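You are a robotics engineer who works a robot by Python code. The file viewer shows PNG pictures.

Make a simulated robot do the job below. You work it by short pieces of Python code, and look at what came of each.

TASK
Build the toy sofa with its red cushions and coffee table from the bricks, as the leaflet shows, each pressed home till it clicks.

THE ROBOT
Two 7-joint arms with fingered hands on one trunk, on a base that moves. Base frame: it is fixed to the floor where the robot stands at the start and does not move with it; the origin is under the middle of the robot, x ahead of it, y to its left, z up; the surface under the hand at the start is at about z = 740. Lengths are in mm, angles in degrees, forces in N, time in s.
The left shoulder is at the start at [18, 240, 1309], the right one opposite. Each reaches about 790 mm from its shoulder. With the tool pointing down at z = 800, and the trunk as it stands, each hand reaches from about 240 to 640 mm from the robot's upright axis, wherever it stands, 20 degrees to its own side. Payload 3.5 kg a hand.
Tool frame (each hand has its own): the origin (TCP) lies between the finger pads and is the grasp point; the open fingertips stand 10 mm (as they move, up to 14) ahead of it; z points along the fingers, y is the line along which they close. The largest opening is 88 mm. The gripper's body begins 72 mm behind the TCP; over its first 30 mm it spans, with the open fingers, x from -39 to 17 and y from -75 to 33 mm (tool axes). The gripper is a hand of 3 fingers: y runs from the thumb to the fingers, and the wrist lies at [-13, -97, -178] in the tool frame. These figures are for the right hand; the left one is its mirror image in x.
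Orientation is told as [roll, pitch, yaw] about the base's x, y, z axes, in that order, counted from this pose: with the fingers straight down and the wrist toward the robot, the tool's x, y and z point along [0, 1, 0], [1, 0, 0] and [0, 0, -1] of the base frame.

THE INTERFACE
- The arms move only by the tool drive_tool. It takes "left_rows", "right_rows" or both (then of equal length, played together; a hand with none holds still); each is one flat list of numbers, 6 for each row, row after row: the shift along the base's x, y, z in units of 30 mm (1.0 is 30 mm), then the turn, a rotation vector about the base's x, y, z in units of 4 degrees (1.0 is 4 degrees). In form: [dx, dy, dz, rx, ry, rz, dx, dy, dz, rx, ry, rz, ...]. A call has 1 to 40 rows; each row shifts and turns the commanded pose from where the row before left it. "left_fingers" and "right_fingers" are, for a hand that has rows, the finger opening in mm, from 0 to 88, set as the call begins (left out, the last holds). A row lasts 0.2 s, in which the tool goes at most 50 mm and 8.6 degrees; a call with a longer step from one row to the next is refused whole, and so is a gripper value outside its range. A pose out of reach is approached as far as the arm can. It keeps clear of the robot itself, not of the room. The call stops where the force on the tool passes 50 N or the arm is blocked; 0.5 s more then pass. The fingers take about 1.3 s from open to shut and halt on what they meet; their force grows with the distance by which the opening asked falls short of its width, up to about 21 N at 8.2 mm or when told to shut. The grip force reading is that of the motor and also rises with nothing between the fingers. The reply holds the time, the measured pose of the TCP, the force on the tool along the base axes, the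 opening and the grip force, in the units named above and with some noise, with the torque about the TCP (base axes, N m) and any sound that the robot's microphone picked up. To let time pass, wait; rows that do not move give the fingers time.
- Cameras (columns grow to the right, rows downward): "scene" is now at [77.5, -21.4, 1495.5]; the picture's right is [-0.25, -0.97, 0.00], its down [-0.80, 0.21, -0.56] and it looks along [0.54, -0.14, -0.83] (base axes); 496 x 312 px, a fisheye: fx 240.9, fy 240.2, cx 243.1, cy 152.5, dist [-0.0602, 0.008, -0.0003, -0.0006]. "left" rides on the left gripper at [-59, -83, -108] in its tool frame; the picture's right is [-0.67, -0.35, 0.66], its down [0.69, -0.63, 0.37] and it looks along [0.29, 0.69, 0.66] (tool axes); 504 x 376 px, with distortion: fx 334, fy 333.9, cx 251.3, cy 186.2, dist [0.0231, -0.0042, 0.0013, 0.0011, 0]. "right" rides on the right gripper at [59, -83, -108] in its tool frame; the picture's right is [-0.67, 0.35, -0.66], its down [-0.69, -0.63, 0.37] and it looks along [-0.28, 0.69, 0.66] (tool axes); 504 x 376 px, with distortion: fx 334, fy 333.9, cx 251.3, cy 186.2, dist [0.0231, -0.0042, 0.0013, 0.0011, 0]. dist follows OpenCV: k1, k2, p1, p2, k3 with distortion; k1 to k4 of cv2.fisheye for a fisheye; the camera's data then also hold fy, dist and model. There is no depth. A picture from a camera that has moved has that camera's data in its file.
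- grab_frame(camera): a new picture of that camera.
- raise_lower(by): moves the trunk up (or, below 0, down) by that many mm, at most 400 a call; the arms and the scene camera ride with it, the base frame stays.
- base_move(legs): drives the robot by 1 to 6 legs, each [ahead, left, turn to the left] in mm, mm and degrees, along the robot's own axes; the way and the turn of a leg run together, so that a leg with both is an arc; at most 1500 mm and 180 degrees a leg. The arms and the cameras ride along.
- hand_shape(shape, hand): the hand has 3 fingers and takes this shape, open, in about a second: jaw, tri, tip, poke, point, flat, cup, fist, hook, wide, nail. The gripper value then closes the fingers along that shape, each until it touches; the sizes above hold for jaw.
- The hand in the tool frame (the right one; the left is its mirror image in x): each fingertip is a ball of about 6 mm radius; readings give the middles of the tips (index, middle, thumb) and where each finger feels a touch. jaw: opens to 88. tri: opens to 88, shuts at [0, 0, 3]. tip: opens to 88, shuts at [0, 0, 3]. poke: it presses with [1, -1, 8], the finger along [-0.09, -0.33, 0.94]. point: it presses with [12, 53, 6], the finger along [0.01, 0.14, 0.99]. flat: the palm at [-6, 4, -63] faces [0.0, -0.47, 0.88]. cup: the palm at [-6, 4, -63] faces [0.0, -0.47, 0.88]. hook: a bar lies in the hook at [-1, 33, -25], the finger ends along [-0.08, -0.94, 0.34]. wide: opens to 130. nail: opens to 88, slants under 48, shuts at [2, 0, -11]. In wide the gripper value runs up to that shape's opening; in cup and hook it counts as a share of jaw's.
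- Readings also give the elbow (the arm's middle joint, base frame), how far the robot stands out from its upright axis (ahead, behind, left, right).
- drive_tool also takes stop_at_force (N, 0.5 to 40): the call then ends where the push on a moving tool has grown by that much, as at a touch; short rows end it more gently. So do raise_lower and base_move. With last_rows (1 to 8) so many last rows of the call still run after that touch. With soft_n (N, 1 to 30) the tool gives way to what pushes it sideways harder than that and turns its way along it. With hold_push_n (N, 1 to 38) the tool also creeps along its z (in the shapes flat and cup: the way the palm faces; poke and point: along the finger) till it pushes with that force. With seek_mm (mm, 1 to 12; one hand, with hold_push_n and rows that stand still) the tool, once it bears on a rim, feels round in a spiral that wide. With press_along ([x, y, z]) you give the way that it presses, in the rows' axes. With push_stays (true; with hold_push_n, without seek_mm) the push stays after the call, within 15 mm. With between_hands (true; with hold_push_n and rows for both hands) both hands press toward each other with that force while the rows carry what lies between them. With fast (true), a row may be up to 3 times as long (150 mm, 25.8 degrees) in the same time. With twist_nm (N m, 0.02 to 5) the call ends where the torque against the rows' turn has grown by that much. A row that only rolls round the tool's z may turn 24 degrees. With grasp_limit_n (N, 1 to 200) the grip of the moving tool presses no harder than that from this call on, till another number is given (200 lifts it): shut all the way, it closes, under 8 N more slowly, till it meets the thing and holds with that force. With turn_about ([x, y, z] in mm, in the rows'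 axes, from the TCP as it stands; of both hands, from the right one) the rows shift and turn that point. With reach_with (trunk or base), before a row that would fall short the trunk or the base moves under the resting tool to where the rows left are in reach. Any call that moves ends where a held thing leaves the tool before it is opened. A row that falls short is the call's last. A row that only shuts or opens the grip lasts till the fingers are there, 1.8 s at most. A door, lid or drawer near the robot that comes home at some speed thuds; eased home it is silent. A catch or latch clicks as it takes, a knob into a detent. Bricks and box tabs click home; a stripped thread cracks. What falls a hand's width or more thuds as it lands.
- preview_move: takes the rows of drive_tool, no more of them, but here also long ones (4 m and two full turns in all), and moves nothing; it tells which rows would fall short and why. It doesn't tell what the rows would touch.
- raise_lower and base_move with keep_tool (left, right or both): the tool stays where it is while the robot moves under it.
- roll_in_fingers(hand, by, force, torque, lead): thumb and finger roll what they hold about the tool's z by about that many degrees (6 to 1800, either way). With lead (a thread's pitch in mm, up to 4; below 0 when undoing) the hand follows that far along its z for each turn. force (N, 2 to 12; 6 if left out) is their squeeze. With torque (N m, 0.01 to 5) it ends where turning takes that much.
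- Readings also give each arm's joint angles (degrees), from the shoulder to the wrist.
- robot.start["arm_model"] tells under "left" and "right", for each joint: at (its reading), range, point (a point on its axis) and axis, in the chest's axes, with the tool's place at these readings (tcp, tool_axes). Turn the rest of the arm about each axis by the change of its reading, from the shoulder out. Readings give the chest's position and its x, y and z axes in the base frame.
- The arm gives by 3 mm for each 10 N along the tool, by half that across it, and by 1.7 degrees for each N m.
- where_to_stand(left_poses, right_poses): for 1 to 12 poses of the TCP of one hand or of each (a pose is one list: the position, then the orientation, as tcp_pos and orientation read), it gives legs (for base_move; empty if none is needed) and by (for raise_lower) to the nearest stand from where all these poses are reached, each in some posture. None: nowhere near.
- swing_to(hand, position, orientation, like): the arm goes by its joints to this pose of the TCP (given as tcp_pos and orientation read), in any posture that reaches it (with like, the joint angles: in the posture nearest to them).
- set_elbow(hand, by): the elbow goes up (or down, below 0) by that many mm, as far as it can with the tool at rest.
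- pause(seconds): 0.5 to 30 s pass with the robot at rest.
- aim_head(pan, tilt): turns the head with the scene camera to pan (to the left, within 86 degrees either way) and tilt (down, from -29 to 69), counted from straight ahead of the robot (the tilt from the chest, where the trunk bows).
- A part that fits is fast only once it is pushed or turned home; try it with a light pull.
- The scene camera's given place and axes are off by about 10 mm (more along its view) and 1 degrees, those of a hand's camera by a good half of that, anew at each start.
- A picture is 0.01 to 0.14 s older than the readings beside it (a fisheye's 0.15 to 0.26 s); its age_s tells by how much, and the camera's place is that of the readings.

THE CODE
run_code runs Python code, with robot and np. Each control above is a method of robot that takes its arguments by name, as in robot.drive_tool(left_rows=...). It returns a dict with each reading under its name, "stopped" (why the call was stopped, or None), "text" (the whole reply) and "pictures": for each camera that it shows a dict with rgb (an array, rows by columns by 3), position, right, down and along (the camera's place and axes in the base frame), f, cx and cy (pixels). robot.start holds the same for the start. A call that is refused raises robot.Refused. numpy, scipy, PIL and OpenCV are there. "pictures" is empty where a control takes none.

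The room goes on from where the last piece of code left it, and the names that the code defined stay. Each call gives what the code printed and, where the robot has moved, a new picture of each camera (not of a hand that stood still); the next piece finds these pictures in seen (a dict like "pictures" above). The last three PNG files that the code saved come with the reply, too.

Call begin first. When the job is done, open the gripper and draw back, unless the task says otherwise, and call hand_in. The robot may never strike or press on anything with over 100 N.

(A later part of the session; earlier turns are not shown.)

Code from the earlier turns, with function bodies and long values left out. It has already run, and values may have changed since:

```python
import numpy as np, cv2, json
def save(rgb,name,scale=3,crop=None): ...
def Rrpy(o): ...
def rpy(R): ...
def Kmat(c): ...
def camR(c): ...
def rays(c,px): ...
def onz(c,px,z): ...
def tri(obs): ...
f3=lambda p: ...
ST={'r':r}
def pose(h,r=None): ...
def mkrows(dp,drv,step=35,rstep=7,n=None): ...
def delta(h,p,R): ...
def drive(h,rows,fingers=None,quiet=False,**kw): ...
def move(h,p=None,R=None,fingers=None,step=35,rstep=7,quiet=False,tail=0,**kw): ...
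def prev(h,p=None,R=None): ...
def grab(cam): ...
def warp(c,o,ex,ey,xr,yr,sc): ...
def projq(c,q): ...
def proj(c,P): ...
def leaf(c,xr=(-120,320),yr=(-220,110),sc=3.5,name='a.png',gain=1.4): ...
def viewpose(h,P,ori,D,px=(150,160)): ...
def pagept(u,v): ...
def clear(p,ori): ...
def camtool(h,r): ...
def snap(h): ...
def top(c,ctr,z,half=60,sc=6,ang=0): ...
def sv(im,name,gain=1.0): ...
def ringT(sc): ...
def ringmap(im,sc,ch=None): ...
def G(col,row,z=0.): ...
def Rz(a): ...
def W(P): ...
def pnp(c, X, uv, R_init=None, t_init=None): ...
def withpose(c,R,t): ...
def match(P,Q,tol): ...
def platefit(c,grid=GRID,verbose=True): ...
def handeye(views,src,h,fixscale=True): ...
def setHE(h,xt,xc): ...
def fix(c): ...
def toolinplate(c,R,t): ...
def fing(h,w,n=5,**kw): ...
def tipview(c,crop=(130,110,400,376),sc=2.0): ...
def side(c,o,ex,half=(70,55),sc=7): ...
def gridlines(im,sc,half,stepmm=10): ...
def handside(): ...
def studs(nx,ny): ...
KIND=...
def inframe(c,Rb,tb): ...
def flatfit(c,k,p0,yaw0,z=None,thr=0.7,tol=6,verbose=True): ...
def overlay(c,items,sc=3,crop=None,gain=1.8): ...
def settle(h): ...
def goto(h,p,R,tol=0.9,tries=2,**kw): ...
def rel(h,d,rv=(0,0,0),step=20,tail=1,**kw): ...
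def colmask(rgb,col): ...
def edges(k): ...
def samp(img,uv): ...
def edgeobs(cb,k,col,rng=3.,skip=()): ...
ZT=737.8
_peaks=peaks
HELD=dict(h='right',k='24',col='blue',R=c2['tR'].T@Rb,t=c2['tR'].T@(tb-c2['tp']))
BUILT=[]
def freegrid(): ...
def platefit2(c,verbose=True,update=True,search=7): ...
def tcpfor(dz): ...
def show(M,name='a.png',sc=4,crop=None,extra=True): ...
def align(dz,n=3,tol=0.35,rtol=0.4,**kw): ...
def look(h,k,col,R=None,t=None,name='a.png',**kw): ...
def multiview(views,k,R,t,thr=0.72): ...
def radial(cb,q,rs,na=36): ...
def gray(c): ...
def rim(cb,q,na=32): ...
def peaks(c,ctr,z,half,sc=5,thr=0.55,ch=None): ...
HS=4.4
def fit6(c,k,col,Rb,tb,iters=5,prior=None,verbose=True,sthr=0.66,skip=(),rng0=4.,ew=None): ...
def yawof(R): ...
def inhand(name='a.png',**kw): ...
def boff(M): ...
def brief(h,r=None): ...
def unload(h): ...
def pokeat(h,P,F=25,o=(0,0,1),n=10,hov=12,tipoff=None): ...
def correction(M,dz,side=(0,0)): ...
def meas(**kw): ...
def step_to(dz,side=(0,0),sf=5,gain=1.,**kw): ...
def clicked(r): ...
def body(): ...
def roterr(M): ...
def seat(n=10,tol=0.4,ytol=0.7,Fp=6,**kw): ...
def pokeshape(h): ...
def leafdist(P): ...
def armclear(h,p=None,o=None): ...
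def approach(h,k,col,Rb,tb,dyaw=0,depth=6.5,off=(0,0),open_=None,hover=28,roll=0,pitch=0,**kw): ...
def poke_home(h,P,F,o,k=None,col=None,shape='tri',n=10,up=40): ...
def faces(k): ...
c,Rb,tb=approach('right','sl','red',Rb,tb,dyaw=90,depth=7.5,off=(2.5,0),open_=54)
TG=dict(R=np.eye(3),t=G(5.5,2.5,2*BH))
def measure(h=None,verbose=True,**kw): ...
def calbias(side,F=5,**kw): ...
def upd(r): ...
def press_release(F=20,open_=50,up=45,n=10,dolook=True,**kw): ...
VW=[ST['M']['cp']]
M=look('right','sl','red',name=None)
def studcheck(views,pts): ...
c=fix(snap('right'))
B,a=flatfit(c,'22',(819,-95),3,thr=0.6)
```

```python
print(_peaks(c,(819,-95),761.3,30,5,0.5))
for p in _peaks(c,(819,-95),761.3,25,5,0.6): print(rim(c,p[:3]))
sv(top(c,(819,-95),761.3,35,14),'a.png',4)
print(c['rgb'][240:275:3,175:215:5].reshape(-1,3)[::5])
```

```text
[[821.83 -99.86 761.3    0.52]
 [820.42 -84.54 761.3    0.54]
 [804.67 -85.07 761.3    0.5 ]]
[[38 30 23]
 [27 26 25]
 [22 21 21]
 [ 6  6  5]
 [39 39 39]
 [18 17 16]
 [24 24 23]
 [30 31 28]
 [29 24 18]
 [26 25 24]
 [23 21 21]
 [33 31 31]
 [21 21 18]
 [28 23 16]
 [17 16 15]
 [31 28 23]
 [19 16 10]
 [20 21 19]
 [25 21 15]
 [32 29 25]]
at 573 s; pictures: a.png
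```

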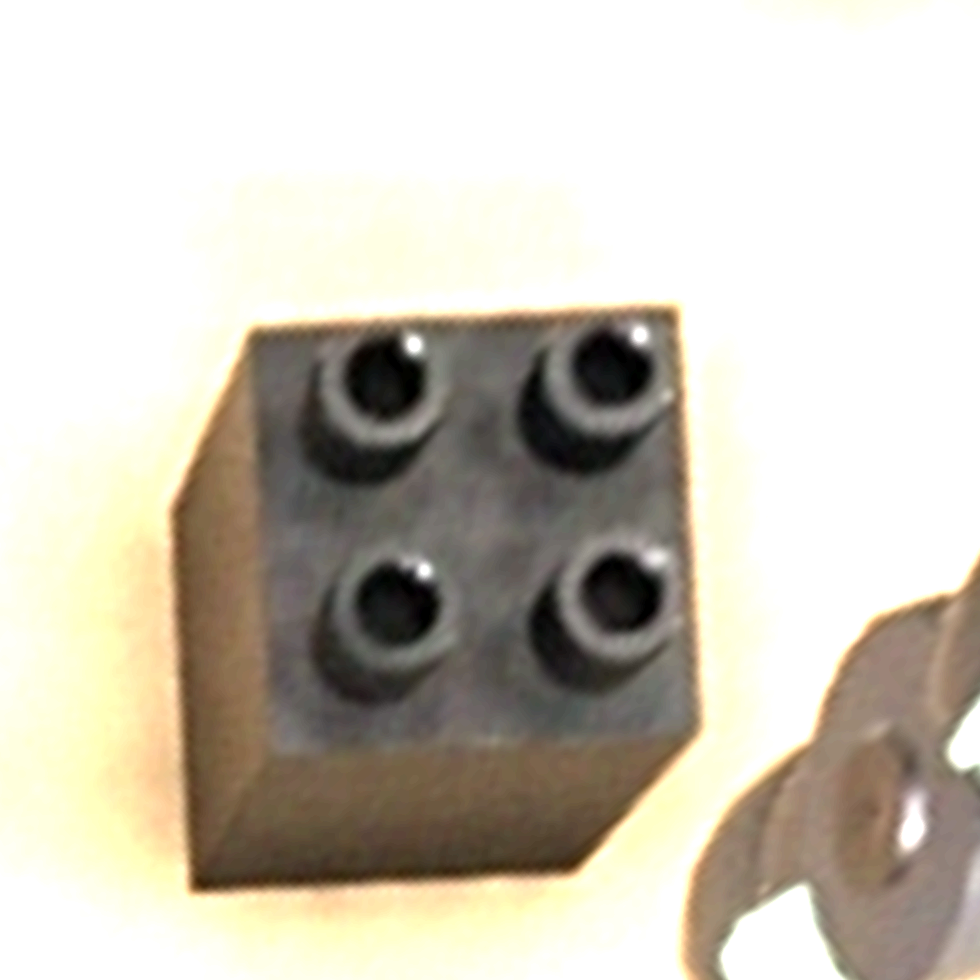

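```python
_peaks2=peaks;ST['clip']=None
def peaks(c,ctr,z,half,sc=5,thr=0.55,ch=None):
    if ST['clip']:
        key=('clip',id(c['rgb']),ST['clip'])
        if ST.get('ck')!=key:
            ST['ck']=key;ST['cim']=(np.minimum(np.maximum(c['rgb'],1),ST['clip'])*(200//ST['clip'])).astype(np.uint8);ST['cref']=c['rgb']
        c=dict(c,rgb=ST['cim'])
    return _peaks2(c,ctr,z,half,sc,thr,ch)
_fit6=fit6
def fit6(c,k,col,Rb,tb,**kw):
    if col=='black':
        P=np.array([[x,y,-HS] for x in(-2,0,2,-13,13) for y in(-2,0,2)])@Rb.T+tb
        v=np.median(samp(c['rgb'].astype(np.float32),proj(c,P)));ST['clip']=int(max(v*1.15,15))
    try: out=_fit6(c,k,col,Rb,tb,**kw)
    finally: ST['clip']=None
    return out
def colmask(rgb,col):
    r,g,b=[rgb[...,i].astype(float) for i in range(3)]
    if col=='blue': return b>1.22*np.maximum(r,g)+1
    if col=='red': return r>2.0*g+3
    if col=='yellow': return (r>2.6*b+5)&(g>1.8*b)
    if col=='green': return (g>1.6*r+2)&(g>1.3*b)
    if col=='black': return (r+g+b<125)
Rb,tb=fit6(c,'22','black',Rz(3),np.array([819,-93.5,761.3]),prior=0.5)
u=proj(c,[tb])[0];crop=(u[0]-60,u[1]-45,u[0]+50,u[1]+55)
sv(overlay(c,[('22',Rb,tb,(0,255,0))],9,crop,gain=3),'a.png');armclear('right',tb-[0,0,7],[0,0,3])
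```

```text
fit 22 studs 0 edge pts 96 at [818.88 -95.66 761.9 ] rpy [-0.15 -0.12  2.97]
to leaflet: forearm axis 82 wrist 99 hand 92 cam 172 elbow [ 490.7 -289.9 1020.3]
at 573 s; pictures: a.png
```

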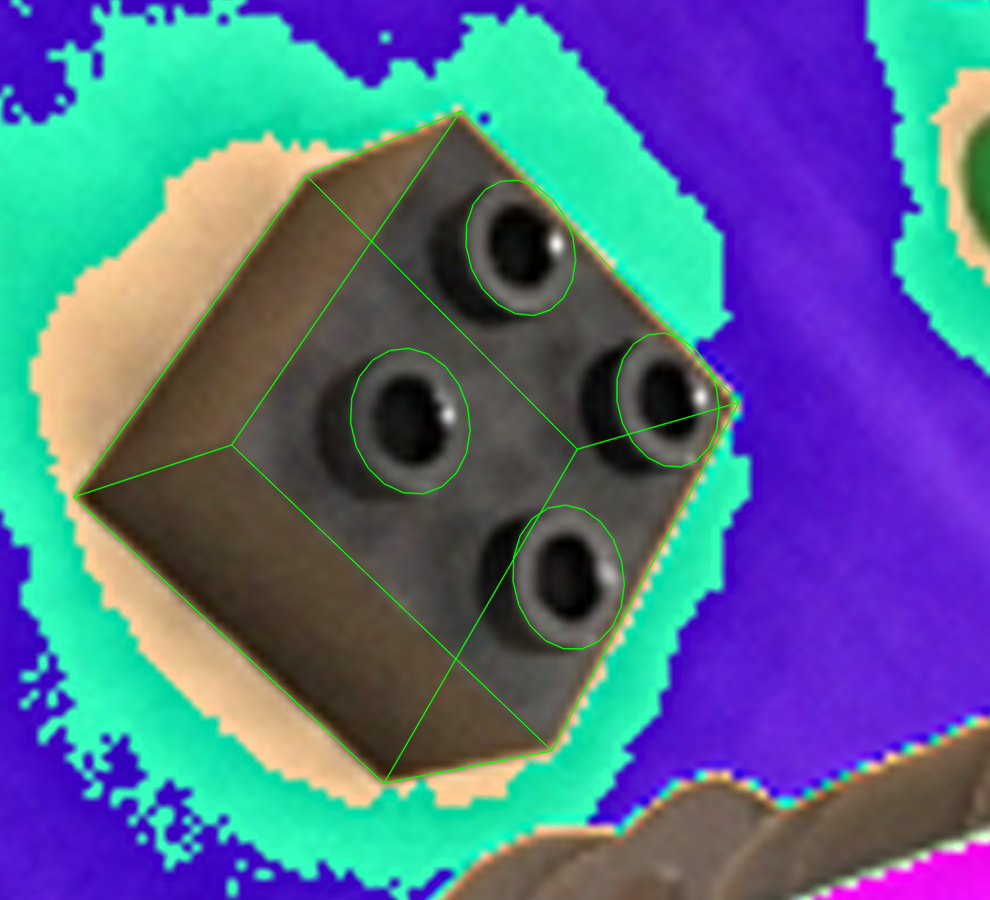

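```python
def peaks(c,ctr,z,half,sc=5,thr=0.55,ch=None):
    if ST['clip']:
        key=('clip',id(c['rgb']),ST['clip'])
        if ST.get('ck')!=key:
            ST['ck']=key;ST['cim']=(40+np.minimum(c['rgb'].astype(float),ST['clip'])*(180/ST['clip'])).astype(np.uint8);ST['cref']=c['rgb']
        c=dict(c,rgb=ST['cim'])
    return _peaks2(c,ctr,z,half,sc,thr,ch)
ST['ck']=None
Rb,tb=fit6(c,'22','black',Rb,tb,prior=0.5)
c,Rb,tb=approach('right','22','black',Rb,tb,roll=-5,open_=52,depth=8);armclear('right')
fing('right',0,8,grasp_limit_n=12);brief('right')
rel('right',(0,0,45),step=10,quiet=True)
inhand()
def putdown(h,xy,yaw,open_=50,up=45):
    K=KIND[HELD['k']];Rt=Rz(yaw)@HELD['R'].T;p=np.array([xy[0],xy[1],ZT+K['H']+HS])-Rt@HELD['t']
    move(h,p+[0,0,45],Rt,quiet=True,tail=1);move(h,p+[0,0,5],Rt,quiet=True,step=10,tail=1,stop_at_force=4)
    r=rel(h,(0,0,-10),step=1,tail=0,stop_at_force=2.5);assert r['stopped']
    fing(h,open_,5,grasp_limit_n=200);rel(h,(0,0,up),step=10,quiet=True);body()
putdown('right',(640,-70),40)
```

```text
fit 22 studs 4 edge pts 96 at [818.7  -95.55 762.09] rpy [-0.19 -0.37  2.87]
fit 22 studs 4 edge pts 103 at [818.31 -95.91 761.92] rpy [-0.09 -0.21  3.3 ]
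fit 22 studs 4 edge pts 89 at [819.   -95.17 762.05] rpy [-0.26 -0.18  3.11]
fit 22 studs 4 edge pts 83 at [818.64 -95.87 762.63] rpy [-0.14 -0.16  2.94]
fit 22 studs 4 edge pts 86 at [818.19 -94.66 762.85] rpy [-0.27 -0.21  3.11]
in tool [ 0.47 -0.51 -8.22]
to leaflet: forearm axis 90 wrist 115 hand 99 cam 181 elbow [ 499. -280.  983.]
right t 582.9 pos [818.7, -95.7, 754.8] ori [-4.9, 0.4, 3.0] F [-0.18, 0.05, 0.15] T [0.02, 0.0, 0.03] w 25.8 gf 12.1
fit 22 studs 3 edge pts 84 at [816.53 -95.71 806.08] rpy [1.52 0.19 2.76]
in tool [ 0.06 -1.59 -8.3 ] tips [[7.6, 17.5, 2.9], [-8.4, 18.0, 3.0], [0.2, -20.7, 1.1]] touch [[6.5, 14.5, 2.6], [-8.4, 13.2, 3.0], [-0.6, -17.0, 1.4]]
   >> stopped in row 4 (right hand): the force on the tool changed by as much as was asked; the commanded pose now lies on the row's line, as far along as the tool got
right t 590.1 pos [642.2, -70.1, 753.0] ori [-6.4, 0.4, 40.6] F [-0.5, 0.4, -0.7] T [0.02, -0.03, 0.0] w 25.8 gf 11.9
base [91.3, 102.5, -0.2] chest [176.4, 101.9, 980.0] pitch 21.7 elbows [444.7, 553.2, 1019.4] [414.7, -372.2, 1023.3] [-76.0, 378.0] None
at 594 s; pictures: scene, right, a.png
```

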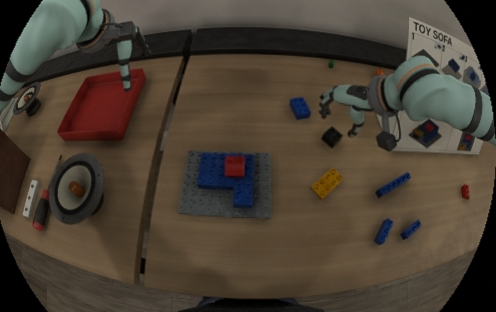

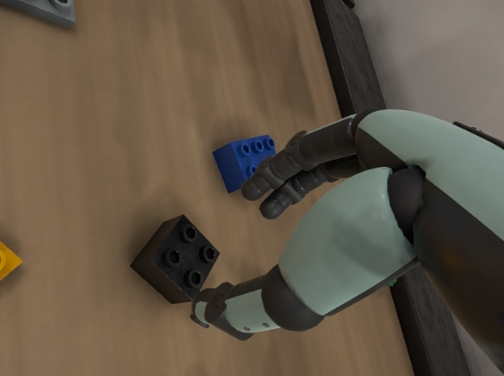

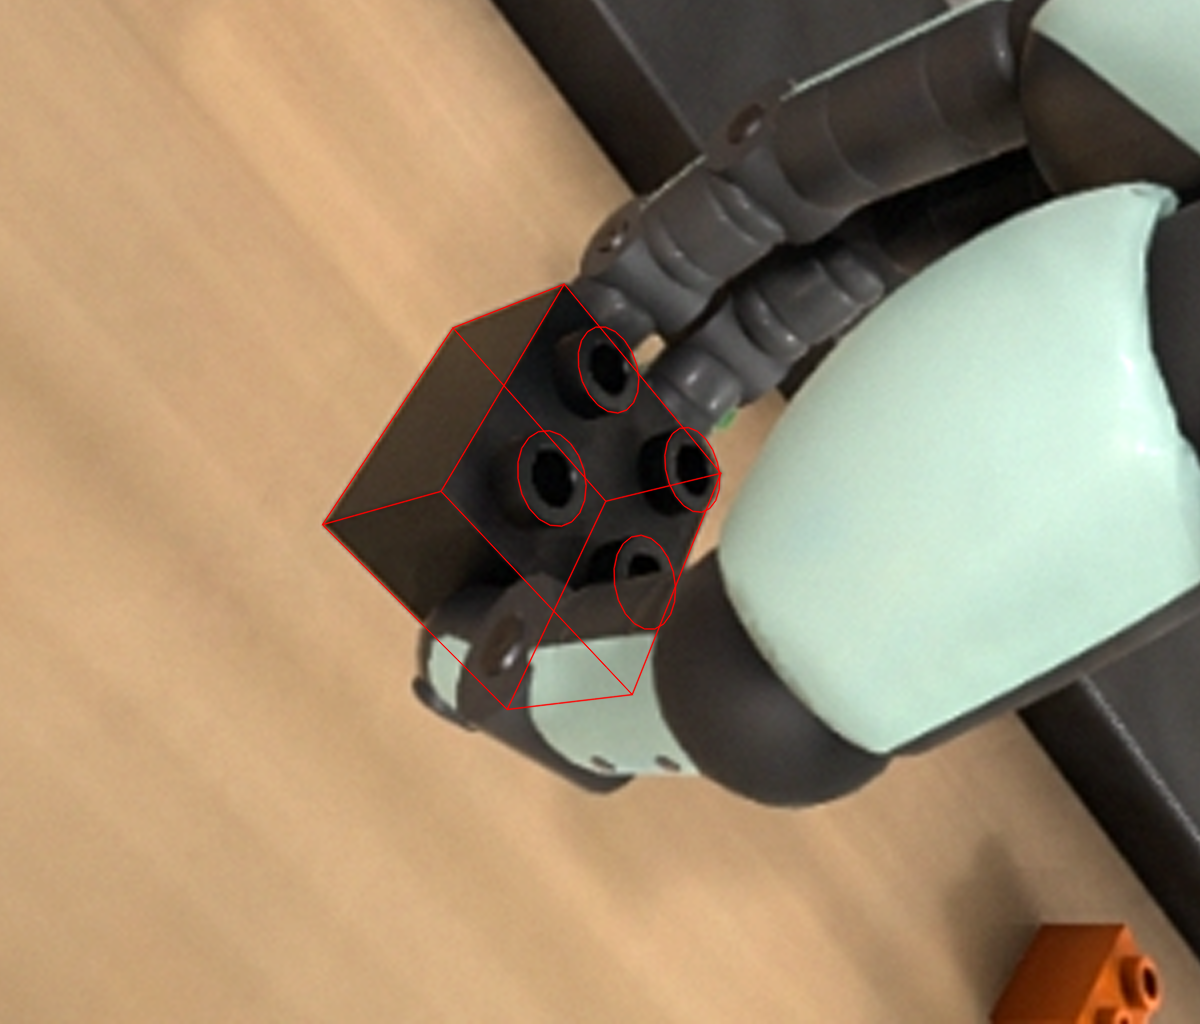

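```python
move('right',[720,-50,850],[-8,0,-25],tail=0,quiet=True);armclear('right')
upd(robot.raise_lower(by=-40,keep_tool='both'));body()
move('right',[850,-110,830],[-8,0,-25],tail=2,fingers=34);armclear('right');body()
c=fix(snap('right'));GC1=c
print(peaks(c,(892,-134),761.3,15,thr=0.6))
im=top(c,(900,-134),737.8,50,9);sv(gridlines(im*1.8,9,(50,50)),'a.png')
save(np.clip(c['rgb']*1.8,0,255),'b.png',3)
```

```text
to leaflet: forearm axis 214 wrist 249 hand 124 cam 270 elbow [ 500.2 -248.1 1071.5]
base [91.3, 102.5, -0.2] chest [200.2, 103.3, 929.4] pitch 26.5 elbows [455.1, 554.1, 992.1] [507.2, -256.6, 1051.3] [-36.0, 418.0] None
right t 599.0 pos [849.0, -109.6, 830.0] ori [-8.3, 0.1, -24.9] F [0.25, -0.38, -0.21] T [0.01, 0.02, -0.02] w 32.3 gf 0.1
to leaflet: forearm axis 117 wrist 158 hand 120 cam 217 elbow [ 535.8 -237.1  996.4]
base [91.3, 102.5, -0.2] chest [200.4, 103.3, 929.4] pitch 26.5 elbows [457.8, 556.2, 991.8] [535.8, -237.1, 996.4] [-36.0, 418.0] None
[[ 890.95 -134.37  761.3     0.89]]
at 600 s; pictures: scene, right, a.png, b.png
```

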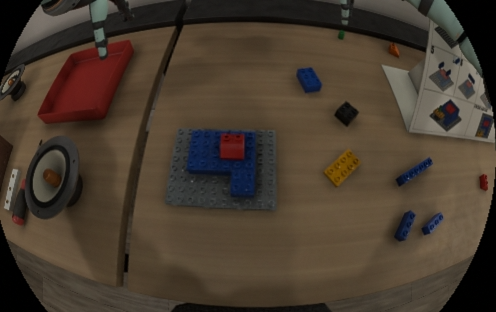

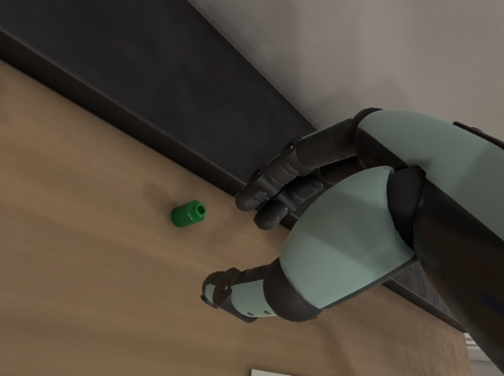

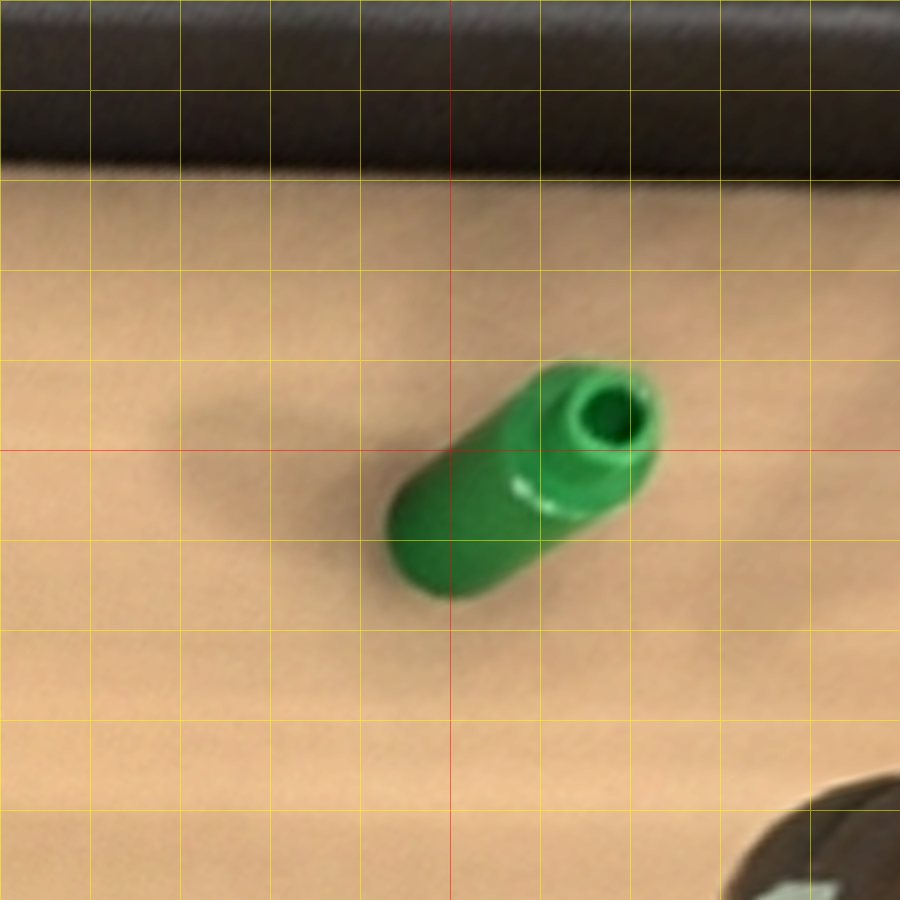

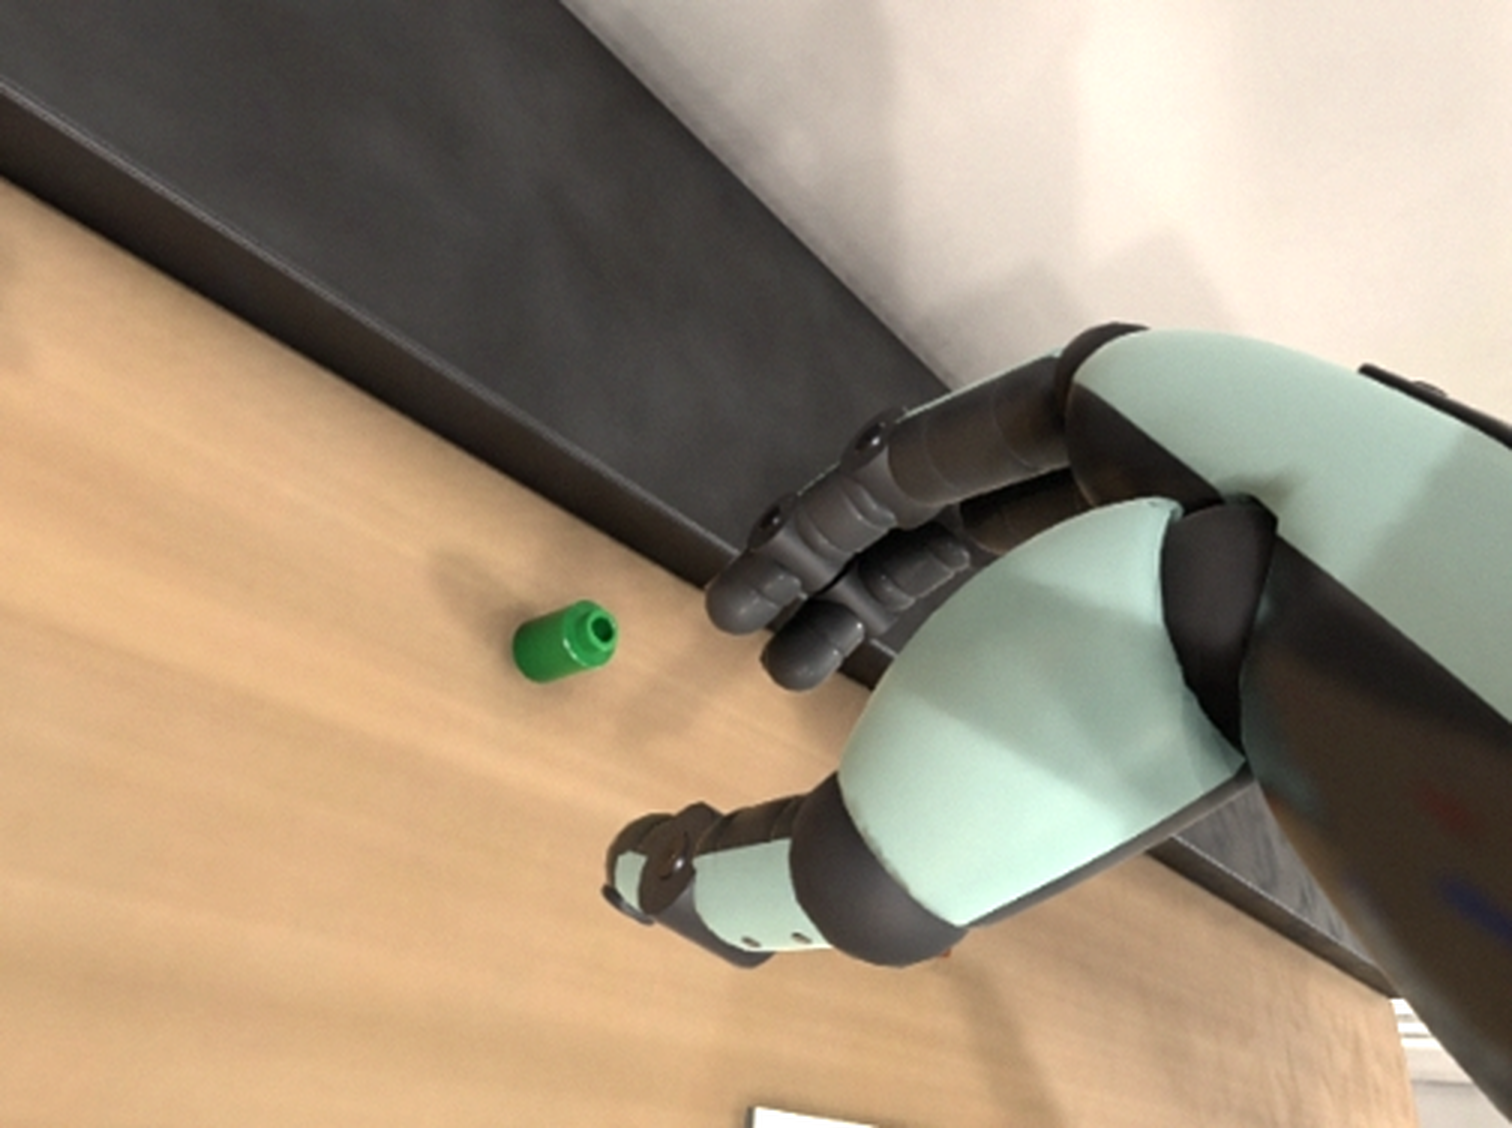

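```python
def greenpos(c,guess,z):
    pk=peaks(c,guess,z,14,thr=0.62)
    if not len(pk): return None
    return pk[np.argmin(np.linalg.norm(pk[:,:2]-np.array(guess[:2]),axis=1)),:3]
g=np.array([890.95,-134.4,761.3]);o=[-4,0,-25]
armclear('right',g-[0,0,9],o)
r=move('right',g+[0,0,22],o,tail=2,stop_at_force=5);armclear('right')
c=fix(snap('right'));g2=greenpos(c,g,761.3);print(g2);g=g if g2 is None else g2
goto('right',g+[0,0,10],o,tol=0.7)
dp,drv=delta('right',g-[0,0,9],o)
drive('right',mkrows(dp,drv,step=5)+[0]*12,stop_at_force=3);armclear('right')
c=fix(snap('right'));g2=greenpos(c,g,761.3);print(g2,c['tp'],c['r']['right_fingertips'])
save(np.clip(c['rgb'][130:,130:370]*1.8,0,255),'a.png',4)
```

```text
to leaflet: forearm axis 73 wrist 138 hand 138 cam 221 elbow [ 535.8 -237.1  996.4]
right t 602.8 pos [895.2, -134.6, 783.4] ori [-4.1, 0.2, -24.9] F [0.08, -0.64, 0.23] T [0.01, -0.01, 0.02] w 32.6 gf 0.2
to leaflet: forearm axis 76 wrist 133 hand 128 cam 214 elbow [ 545.7 -223.8  964.1]
[ 892.53 -135.12  761.3 ]
right t 608.1 pos [892.4, -136.1, 750.4] ori [-3.8, 0.1, -25.1] F [0.11, -0.1, 0.24] T [-0.01, -0.02, -0.03] w 32.6 gf 0.1
to leaflet: forearm axis 66 wrist 137 hand 138 cam 221 elbow [ 544.6 -230.8  945.1]
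[ 891.94 -134.17  761.3 ] [ 892.4 -136.1  750.3] [[6.7, 22.9, 2.6], [-6.6, 23.5, 3.3], [0.5, -23.7, 2.8]]
at 609 s; pictures: scene, right, a.png
```

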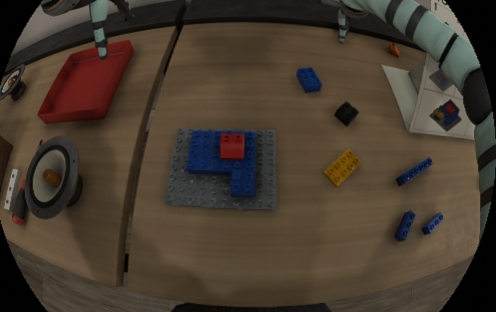

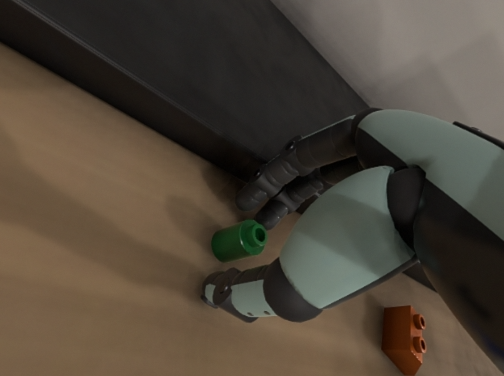

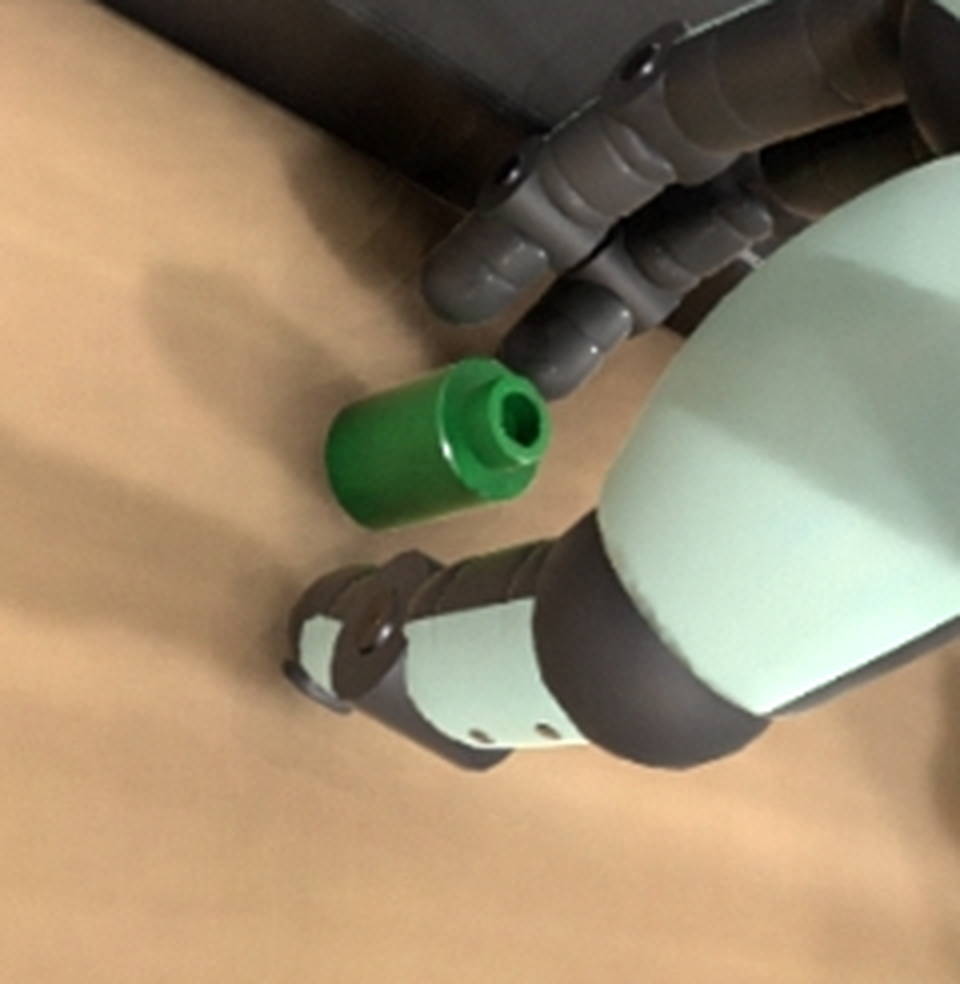

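```python
rel('right',(-0.3,1.3,0.5),quiet=True)
r=fing('right',0,10,grasp_limit_n=6);brief('right');print(r['right_fingertips'],r.get('right_touch'))
c1=fix(snap('right'))
rel('right',(-5,5,30),step=6)
c=fix(snap('right'));print(c['r']['right_fingertips'],c['r'].get('right_touch'))
save(np.clip(np.hstack([c1['rgb'][160:330,160:330],c['rgb'][160:330,160:330]])*1.8,0,255),'a.png',4.5)
```

```text
right t 612.4 pos [890.4, -134.2, 753.5] ori [-3.8, 0.1, -25.0] F [0.03, -0.09, 0.1] T [0.01, 0.04, -0.01] w 9.0 gf 5.8
[[7.1, 11.4, 2.7], [-6.9, 11.1, 2.3], [-0.5, -10.3, 1.9]] [[5.5, 8.1, 3.5], [-4.4, 7.9, 2.9], [0.1, -5.7, 3.2]]
right t 614.5 pos [886.5, -130.0, 782.4] ori [-3.8, 0.1, -25.0] F [0.4, 0.4, 0.5] T [-0.04, 0.01, -0.03] w 9.0 gf 5.6
[[7.1, 11.4, 2.7], [-6.9, 11.1, 2.3], [-0.5, -10.3, 1.9]] [[5.4, 8.1, 3.0], [-4.2, 8.0, 3.2], [-0.2, -5.8, 2.5]]
at 615 s; pictures: scene, right, a.png
```

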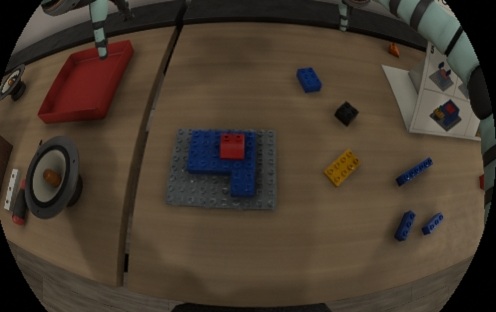

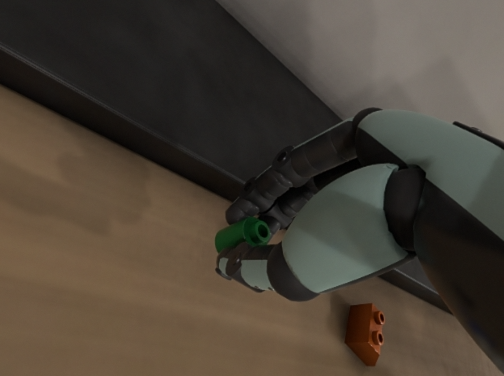

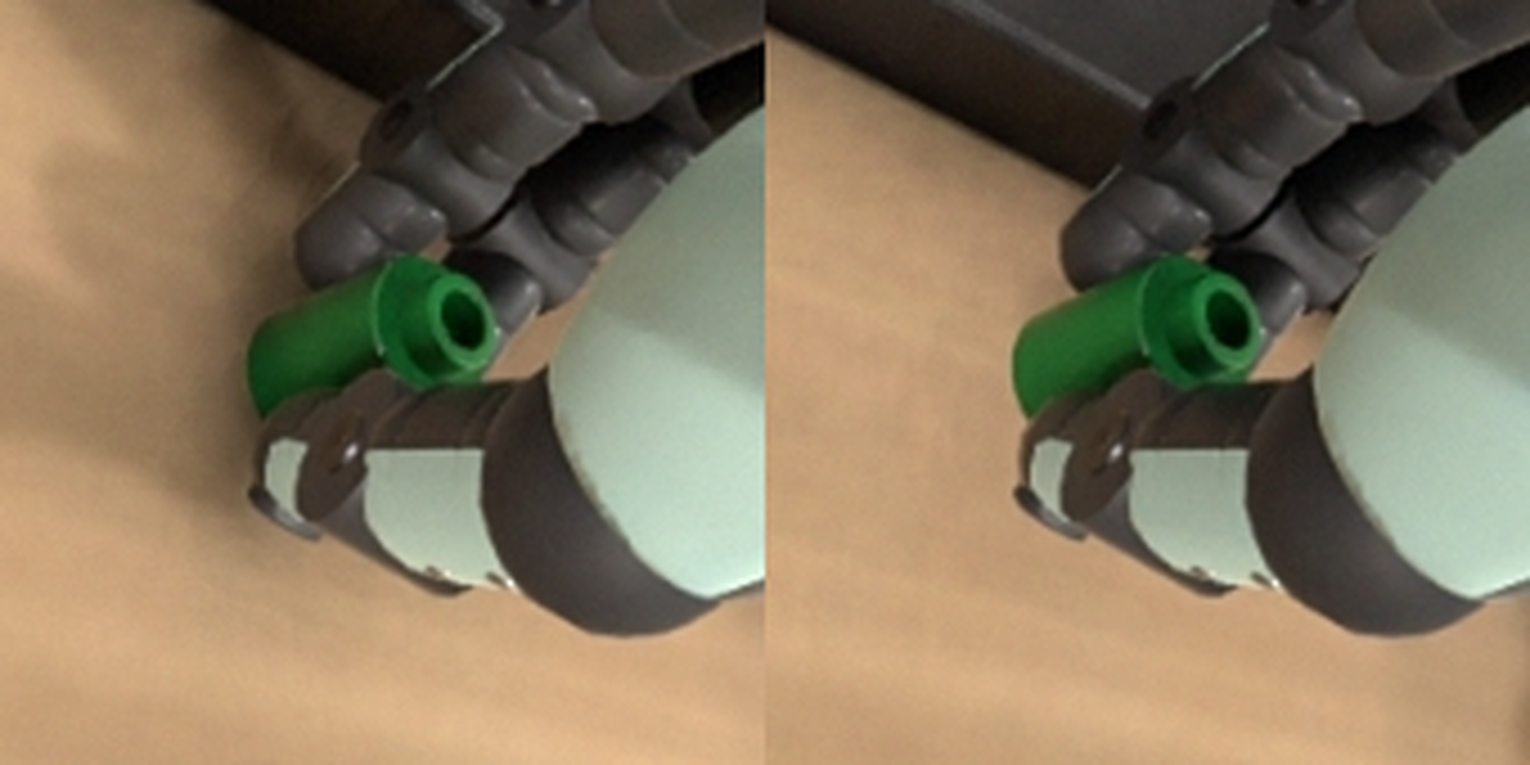

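```python
rel('right',(-60,80,30),step=25,quiet=True);armclear('right')
o2=[-3.8,0.1,15]
move('right',[668,60,800],o2,tail=1,quiet=True);body()
move('right',[668,60,760],o2,tail=1,quiet=True,step=10,stop_at_force=3)
r=rel('right',(0,0,-11),step=0.8,tail=0,stop_at_force=1.8)
r=fing('right',16,5);r=fing('right',36,5,grasp_limit_n=200)
rel('right',(0,0,45),step=8)
c=fix(snap('right'));GPOS=greenpos(c,(668,60),761.3);print(GPOS);body()
```

```text
to leaflet: forearm axis 143 wrist 207 hand 161 cam 265 elbow [ 540.4 -220.4  991.7]
base [91.3, 102.5, -0.2] chest [200.6, 102.3, 930.2] pitch 26.5 elbows [459.6, 554.5, 993.1] [527.0, -251.5, 991.9] [-36.0, 418.0] None
   >> stopped in row 13 (right hand): the force on the tool changed by as much as was asked; the commanded pose now lies on the row's line, as far along as the tool got
right t 624.3 pos [669.6, 60.4, 752.7] ori [-4.1, 0.3, 15.3] F [-0.5, -0.1, 0.7] T [-0.02, 0.01, -0.02] w 8.1 gf 5.7
right t 629.3 pos [670.0, 60.7, 797.2] ori [-4.1, 0.3, 15.3] F [0.6, 0.6, -0.4] T [0.0, -0.01, -0.01] w 36.2 gf 0.1
[670.93  59.71 761.3 ]
base [91.3, 102.5, -0.2] chest [200.6, 102.3, 930.2] pitch 26.5 elbows [459.6, 554.5, 993.1] [531.2, -248.0, 989.2] [-36.0, 418.0] None
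at 630 s; pictures: scene, right
```

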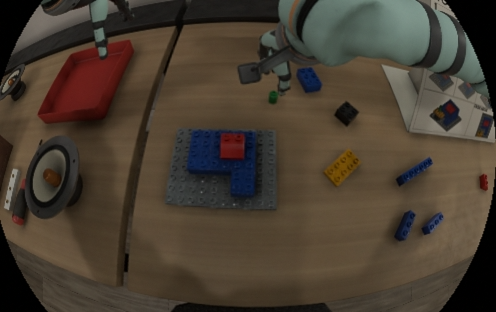

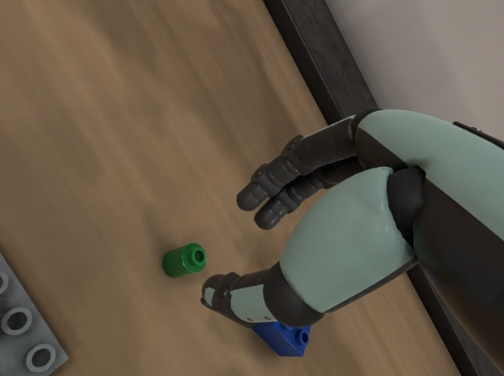

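```python
move('right',[650,-30,890],[0,0,10],tail=0,quiet=True)
upd(robot.raise_lower(by=195,keep_tool='both'));body()
upd(robot.base_move(legs=[[-70,0,0]]));body();brief('left');brief('right')
upd(robot.aim_head(pan=-10,tilt=50))
move('right',[480,-250,880],[0,0,0],tail=0,fingers=54);armclear('right')
move('right',[440,-480,860],[0,0,-10],tail=2);armclear('right');body()
c=fix(snap('right'));sv(top(c,(480,-465),761.3,60,8),'a.png',1.5);print(peaks(c,(480,-465),761.3,50,thr=0.7))
```

```text
base [91.3, 102.5, -0.2] chest [106.6, 101.6, 1153.9] pitch 7.9 elbows [395.3, 522.2, 1107.2] [418.7, -297.7, 1150.9] [-231.0, 223.0] None
base [19.4, 103.1, -0.2] chest [33.4, 102.2, 1153.6] pitch 7.8 elbows [324.2, 520.6, 1107.3] [344.6, -300.4, 1149.8] [-230.0, 224.0] None
left t 636.2 pos [620.1, 300.3, 900.3] ori [-0.1, 0.1, -0.4] F [0.0, 1.1, -0.5] T [0.04, 0.02, 0.02] w 86.9 gf 0.2
right t 636.2 pos [578.9, -30.1, 891.1] ori [0.4, -0.1, 10.1] F [0.3, -0.3, -0.5] T [0.0, 0.0, 0.02] w 36.3 gf 0.1
right t 639.3 pos [480.4, -253.1, 879.6] ori [-0.2, 0.0, -0.1] F [0.9, 1.0, 0.7] T [-0.03, 0.02, 0.03] w 52.2 gf 0.1
to leaflet: forearm axis 355 wrist 355 hand 127 cam 315 elbow [ 183.7 -420.6 1198.5]
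right t 642.0 pos [440.9, -478.0, 858.6] ori [-0.1, 0.0, -10.0] F [0.0, -0.09, -0.24] T [-0.03, -0.01, 0.02] w 52.2 gf 0.1
to leaflet: forearm axis 368 wrist 368 hand 138 cam 318 elbow [ 125.7 -425.8 1226.8]
base [19.8, 103.1, -0.2] chest [33.4, 99.5, 1155.4] pitch 7.7 elbows [324.8, 518.2, 1108.6] [125.7, -425.8, 1226.8] [-230.0, 224.0] None
[[ 490.62 -458.6   761.3     0.93]
 [ 475.44 -453.43  761.3     0.94]]
at 643 s; pictures: scene, right, left, a.png
```

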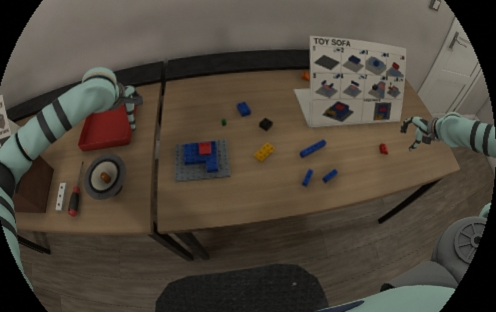

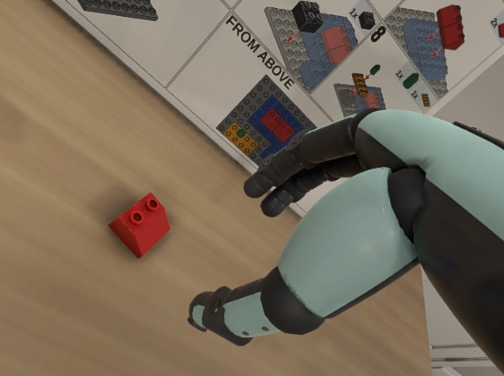

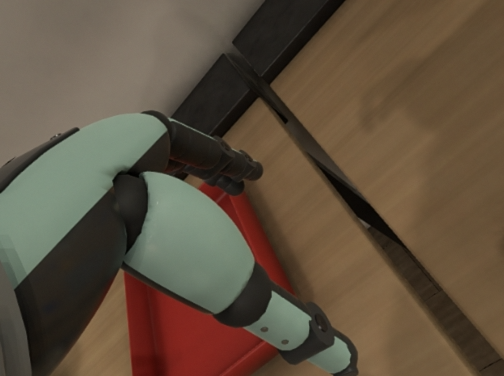

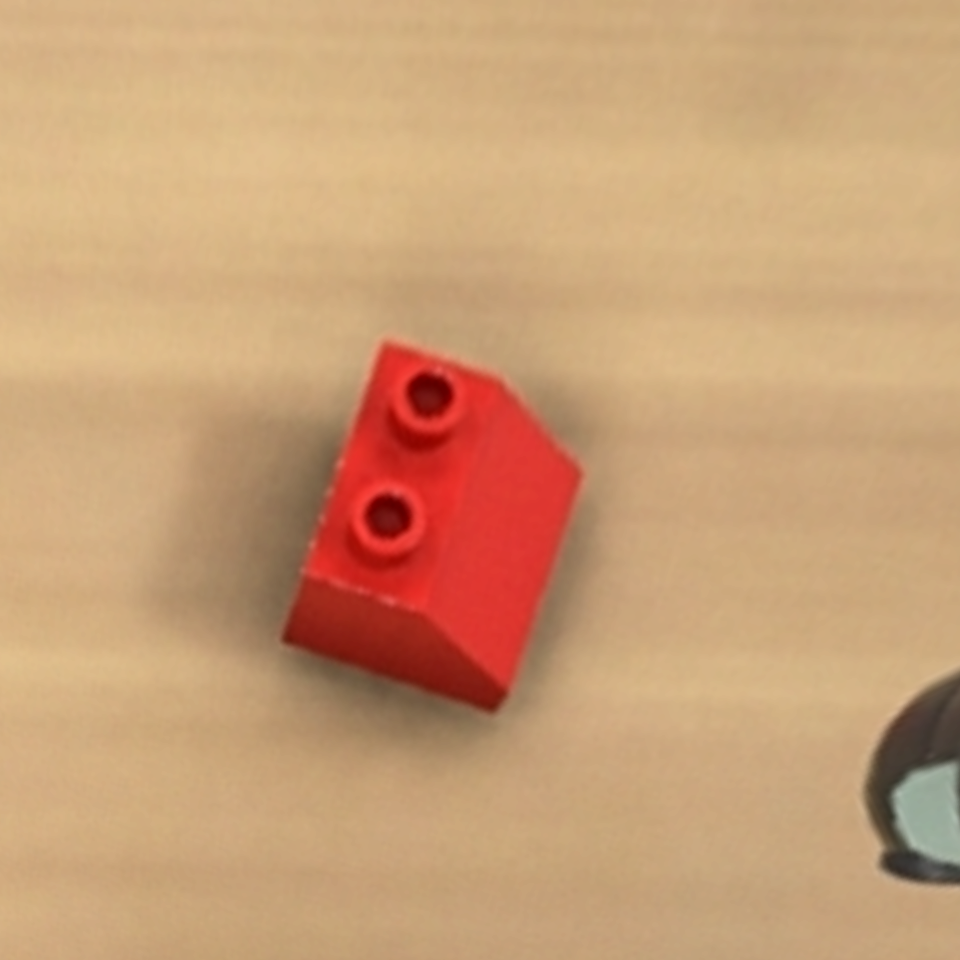

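```python
B,a=flatfit(c,'sl',(480,-464),71)
c,Rb,tb=approach('right','sl','red',Rz(a),B,dyaw=-90,depth=8.5,off=(2.5,0),open_=54);armclear('right')
fing('right',0,8,grasp_limit_n=12);brief('right')
rel('right',(0,0,45),step=10,quiet=True)
inhand(prior=1.0)
putdown('right',(450,-320),50)
```

```text
sl n 2 at [ 480.48 -463.62] yaw 71.21 scale 1.0023 rms 0.00
fit sl studs 2 edge pts 127 at [ 479.7  -463.97  761.94] rpy [-0.   -0.12 71.35]
fit sl studs 2 edge pts 130 at [ 480.4  -464.2   760.88] rpy [-0.01 -0.17 71.33]
fit sl studs 2 edge pts 128 at [ 479.29 -463.73  761.71] rpy [-0.08 -0.15 71.32]
fit sl studs 2 edge pts 131 at [ 480.14 -463.85  761.23] rpy [-0.17 -0.1  71.42]
in tool [-2.39  0.23 -8.43]
to leaflet: forearm axis 280 wrist 280 hand 52 cam 221 elbow [ 179.9 -422.7 1138.4]
right t 654.9 pos [480.6, -461.5, 752.8] ori [0.1, 0.0, -18.9] F [0.16, 0.02, 0.06] T [0.01, 0.03, 0.03] w 27.5 gf 12.0
fit sl studs 2 edge pts 103 at [ 479.41 -464.45  807.73] rpy [-0.44 -0.01 70.72]
in tool [-2.78 -0.95 -8.53] tips [[6.8, 17.0, 2.1], [-7.5, 17.9, 3.0], [-0.1, -21.2, 1.6]] touch [[7.2, 14.7, 3.0], [-7.9, 13.8, 3.5], [0.5, -17.0, 2.2]]
   >> stopped in row 6 (right hand): the force on the tool changed by as much as was asked; the commanded pose now lies on the row's line, as far along as the tool got
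right t 662.2 pos [453.5, -318.9, 753.6] ori [0.2, 1.1, -39.2] F [0.2, -0.6, 0.5] T [0.0, 0.02, 0.01] w 26.9 gf 11.4
base [19.8, 103.1, -0.2] chest [34.1, 100.9, 1152.2] pitch 7.9 elbows [325.2, 522.9, 1105.9] [190.8, -421.5, 1149.0] [-230.0, 225.0] None
at 666 s; pictures: scene, right, a.png
```

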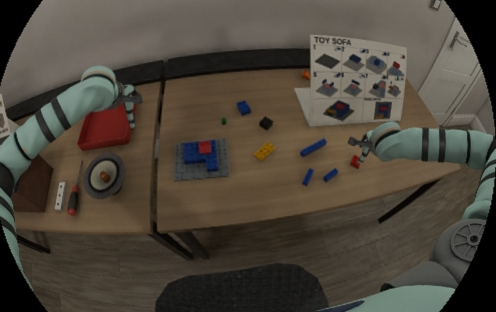

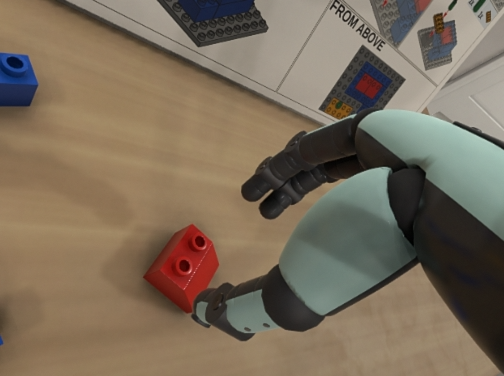

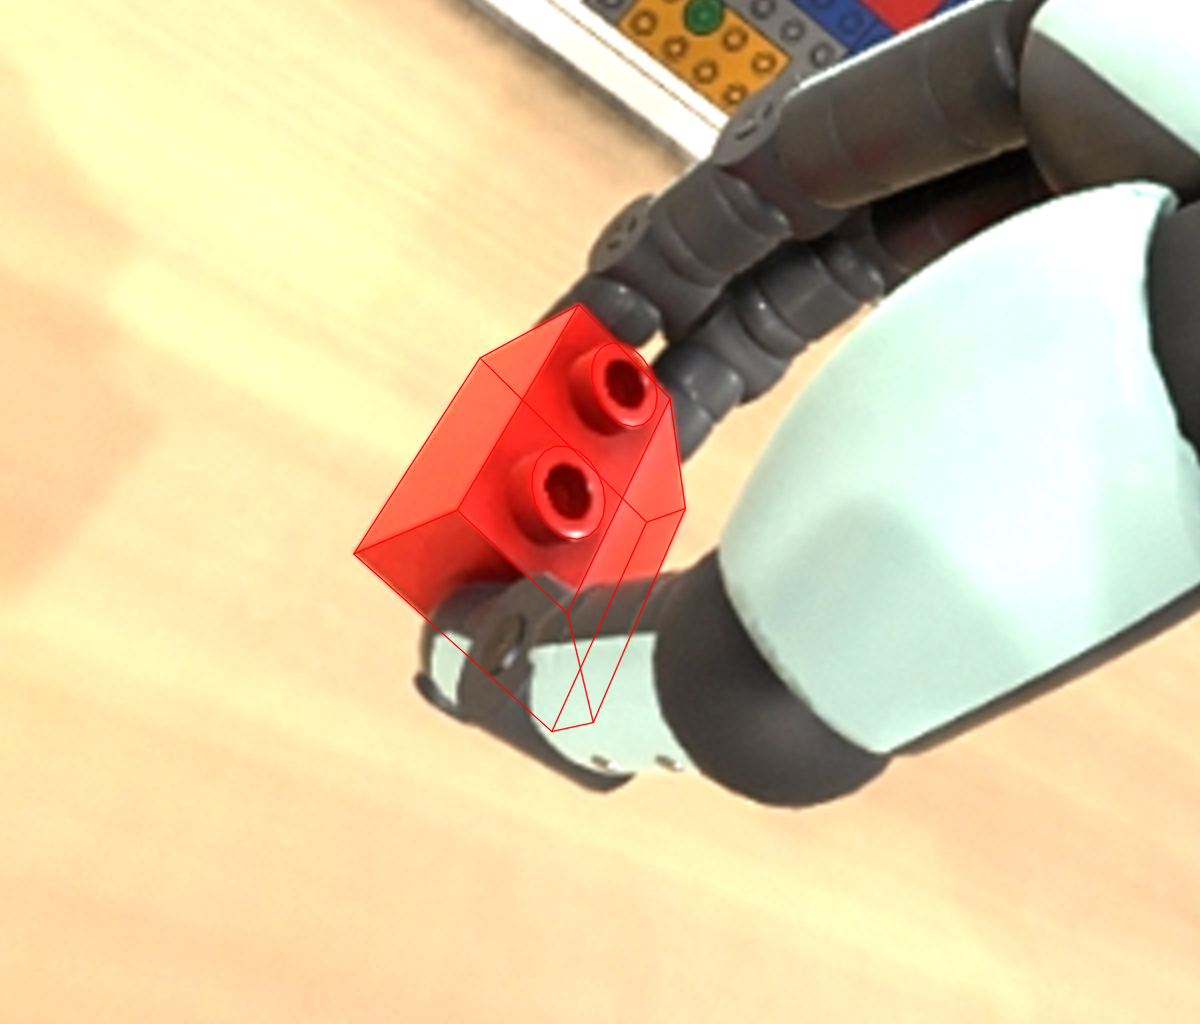

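```python
rel('right',(0,0,15),quiet=True)
move('right',[450,-320,805],[0,-5,50],tail=1,quiet=True)
c=fix(snap('right'));B,a=flatfit(c,'sl',(450,-320),50)
c,Rb,tb=approach('right','sl','red',Rz(a),B,depth=9,pitch=-5,open_=44)
r=rel('right',(0,0,-8),step=0.7,tail=0,stop_at_force=1.5);print(r['right_fingertips'],r.get('right_touch'))
c=inhand(prior=1.0)
T=np.array(ST['r']['right_fingertips']);print('tips in brick frame (z from bottom)',(T-HELD['t'])@HELD['R']+[0,0,23.45])
```

```text
sl n 2 at [ 453.17 -319.82] yaw 50.59 scale 1.0108 rms 0.00
fit sl studs 2 edge pts 89 at [ 451.93 -319.43  762.01] rpy [-0.14 -0.08 50.69]
fit sl studs 2 edge pts 93 at [ 451.68 -319.72  761.63] rpy [ 0.04 -0.09 50.53]
fit sl studs 2 edge pts 101 at [ 450.88 -319.87  761.27] rpy [-0.11 -0.24 50.4 ]
fit sl studs 2 edge pts 102 at [ 451.04 -320.03  761.31] rpy [-0.15 -0.2  50.53]
in tool [ 0.    1.99 -9.28]
   >> stopped in row 3 (right hand): the force on the tool changed by as much as was asked; the commanded pose now lies on the row's line, as far along as the tool got
right t 677.9 pos [450.3, -321.3, 751.8] ori [-0.3, -4.7, 50.3] F [0.0, 0.1, 0.0] T [0.04, 0.01, -0.02] w 43.5 gf 0.1
[[6.9, 27.1, 2.1], [-7.0, 27.9, 2.8], [0.5, -27.7, 2.5]] None
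fit sl studs 2 edge pts 103 at [ 450.96 -320.03  761.3 ] rpy [-0.17 -0.23 50.49]
in tool [ 0.25  2.17 -9.36] tips [[6.9, 27.1, 2.1], [-7.0, 27.9, 2.8], [0.5, -27.7, 2.5]] touch None
tips in brick frame (z from bottom) [[ 25.77   6.53  13.95]
 [ 26.57  -7.38  13.35]
 [-28.86   0.33   9.3 ]]
at 678 s; pictures: scene, right, a.png
```

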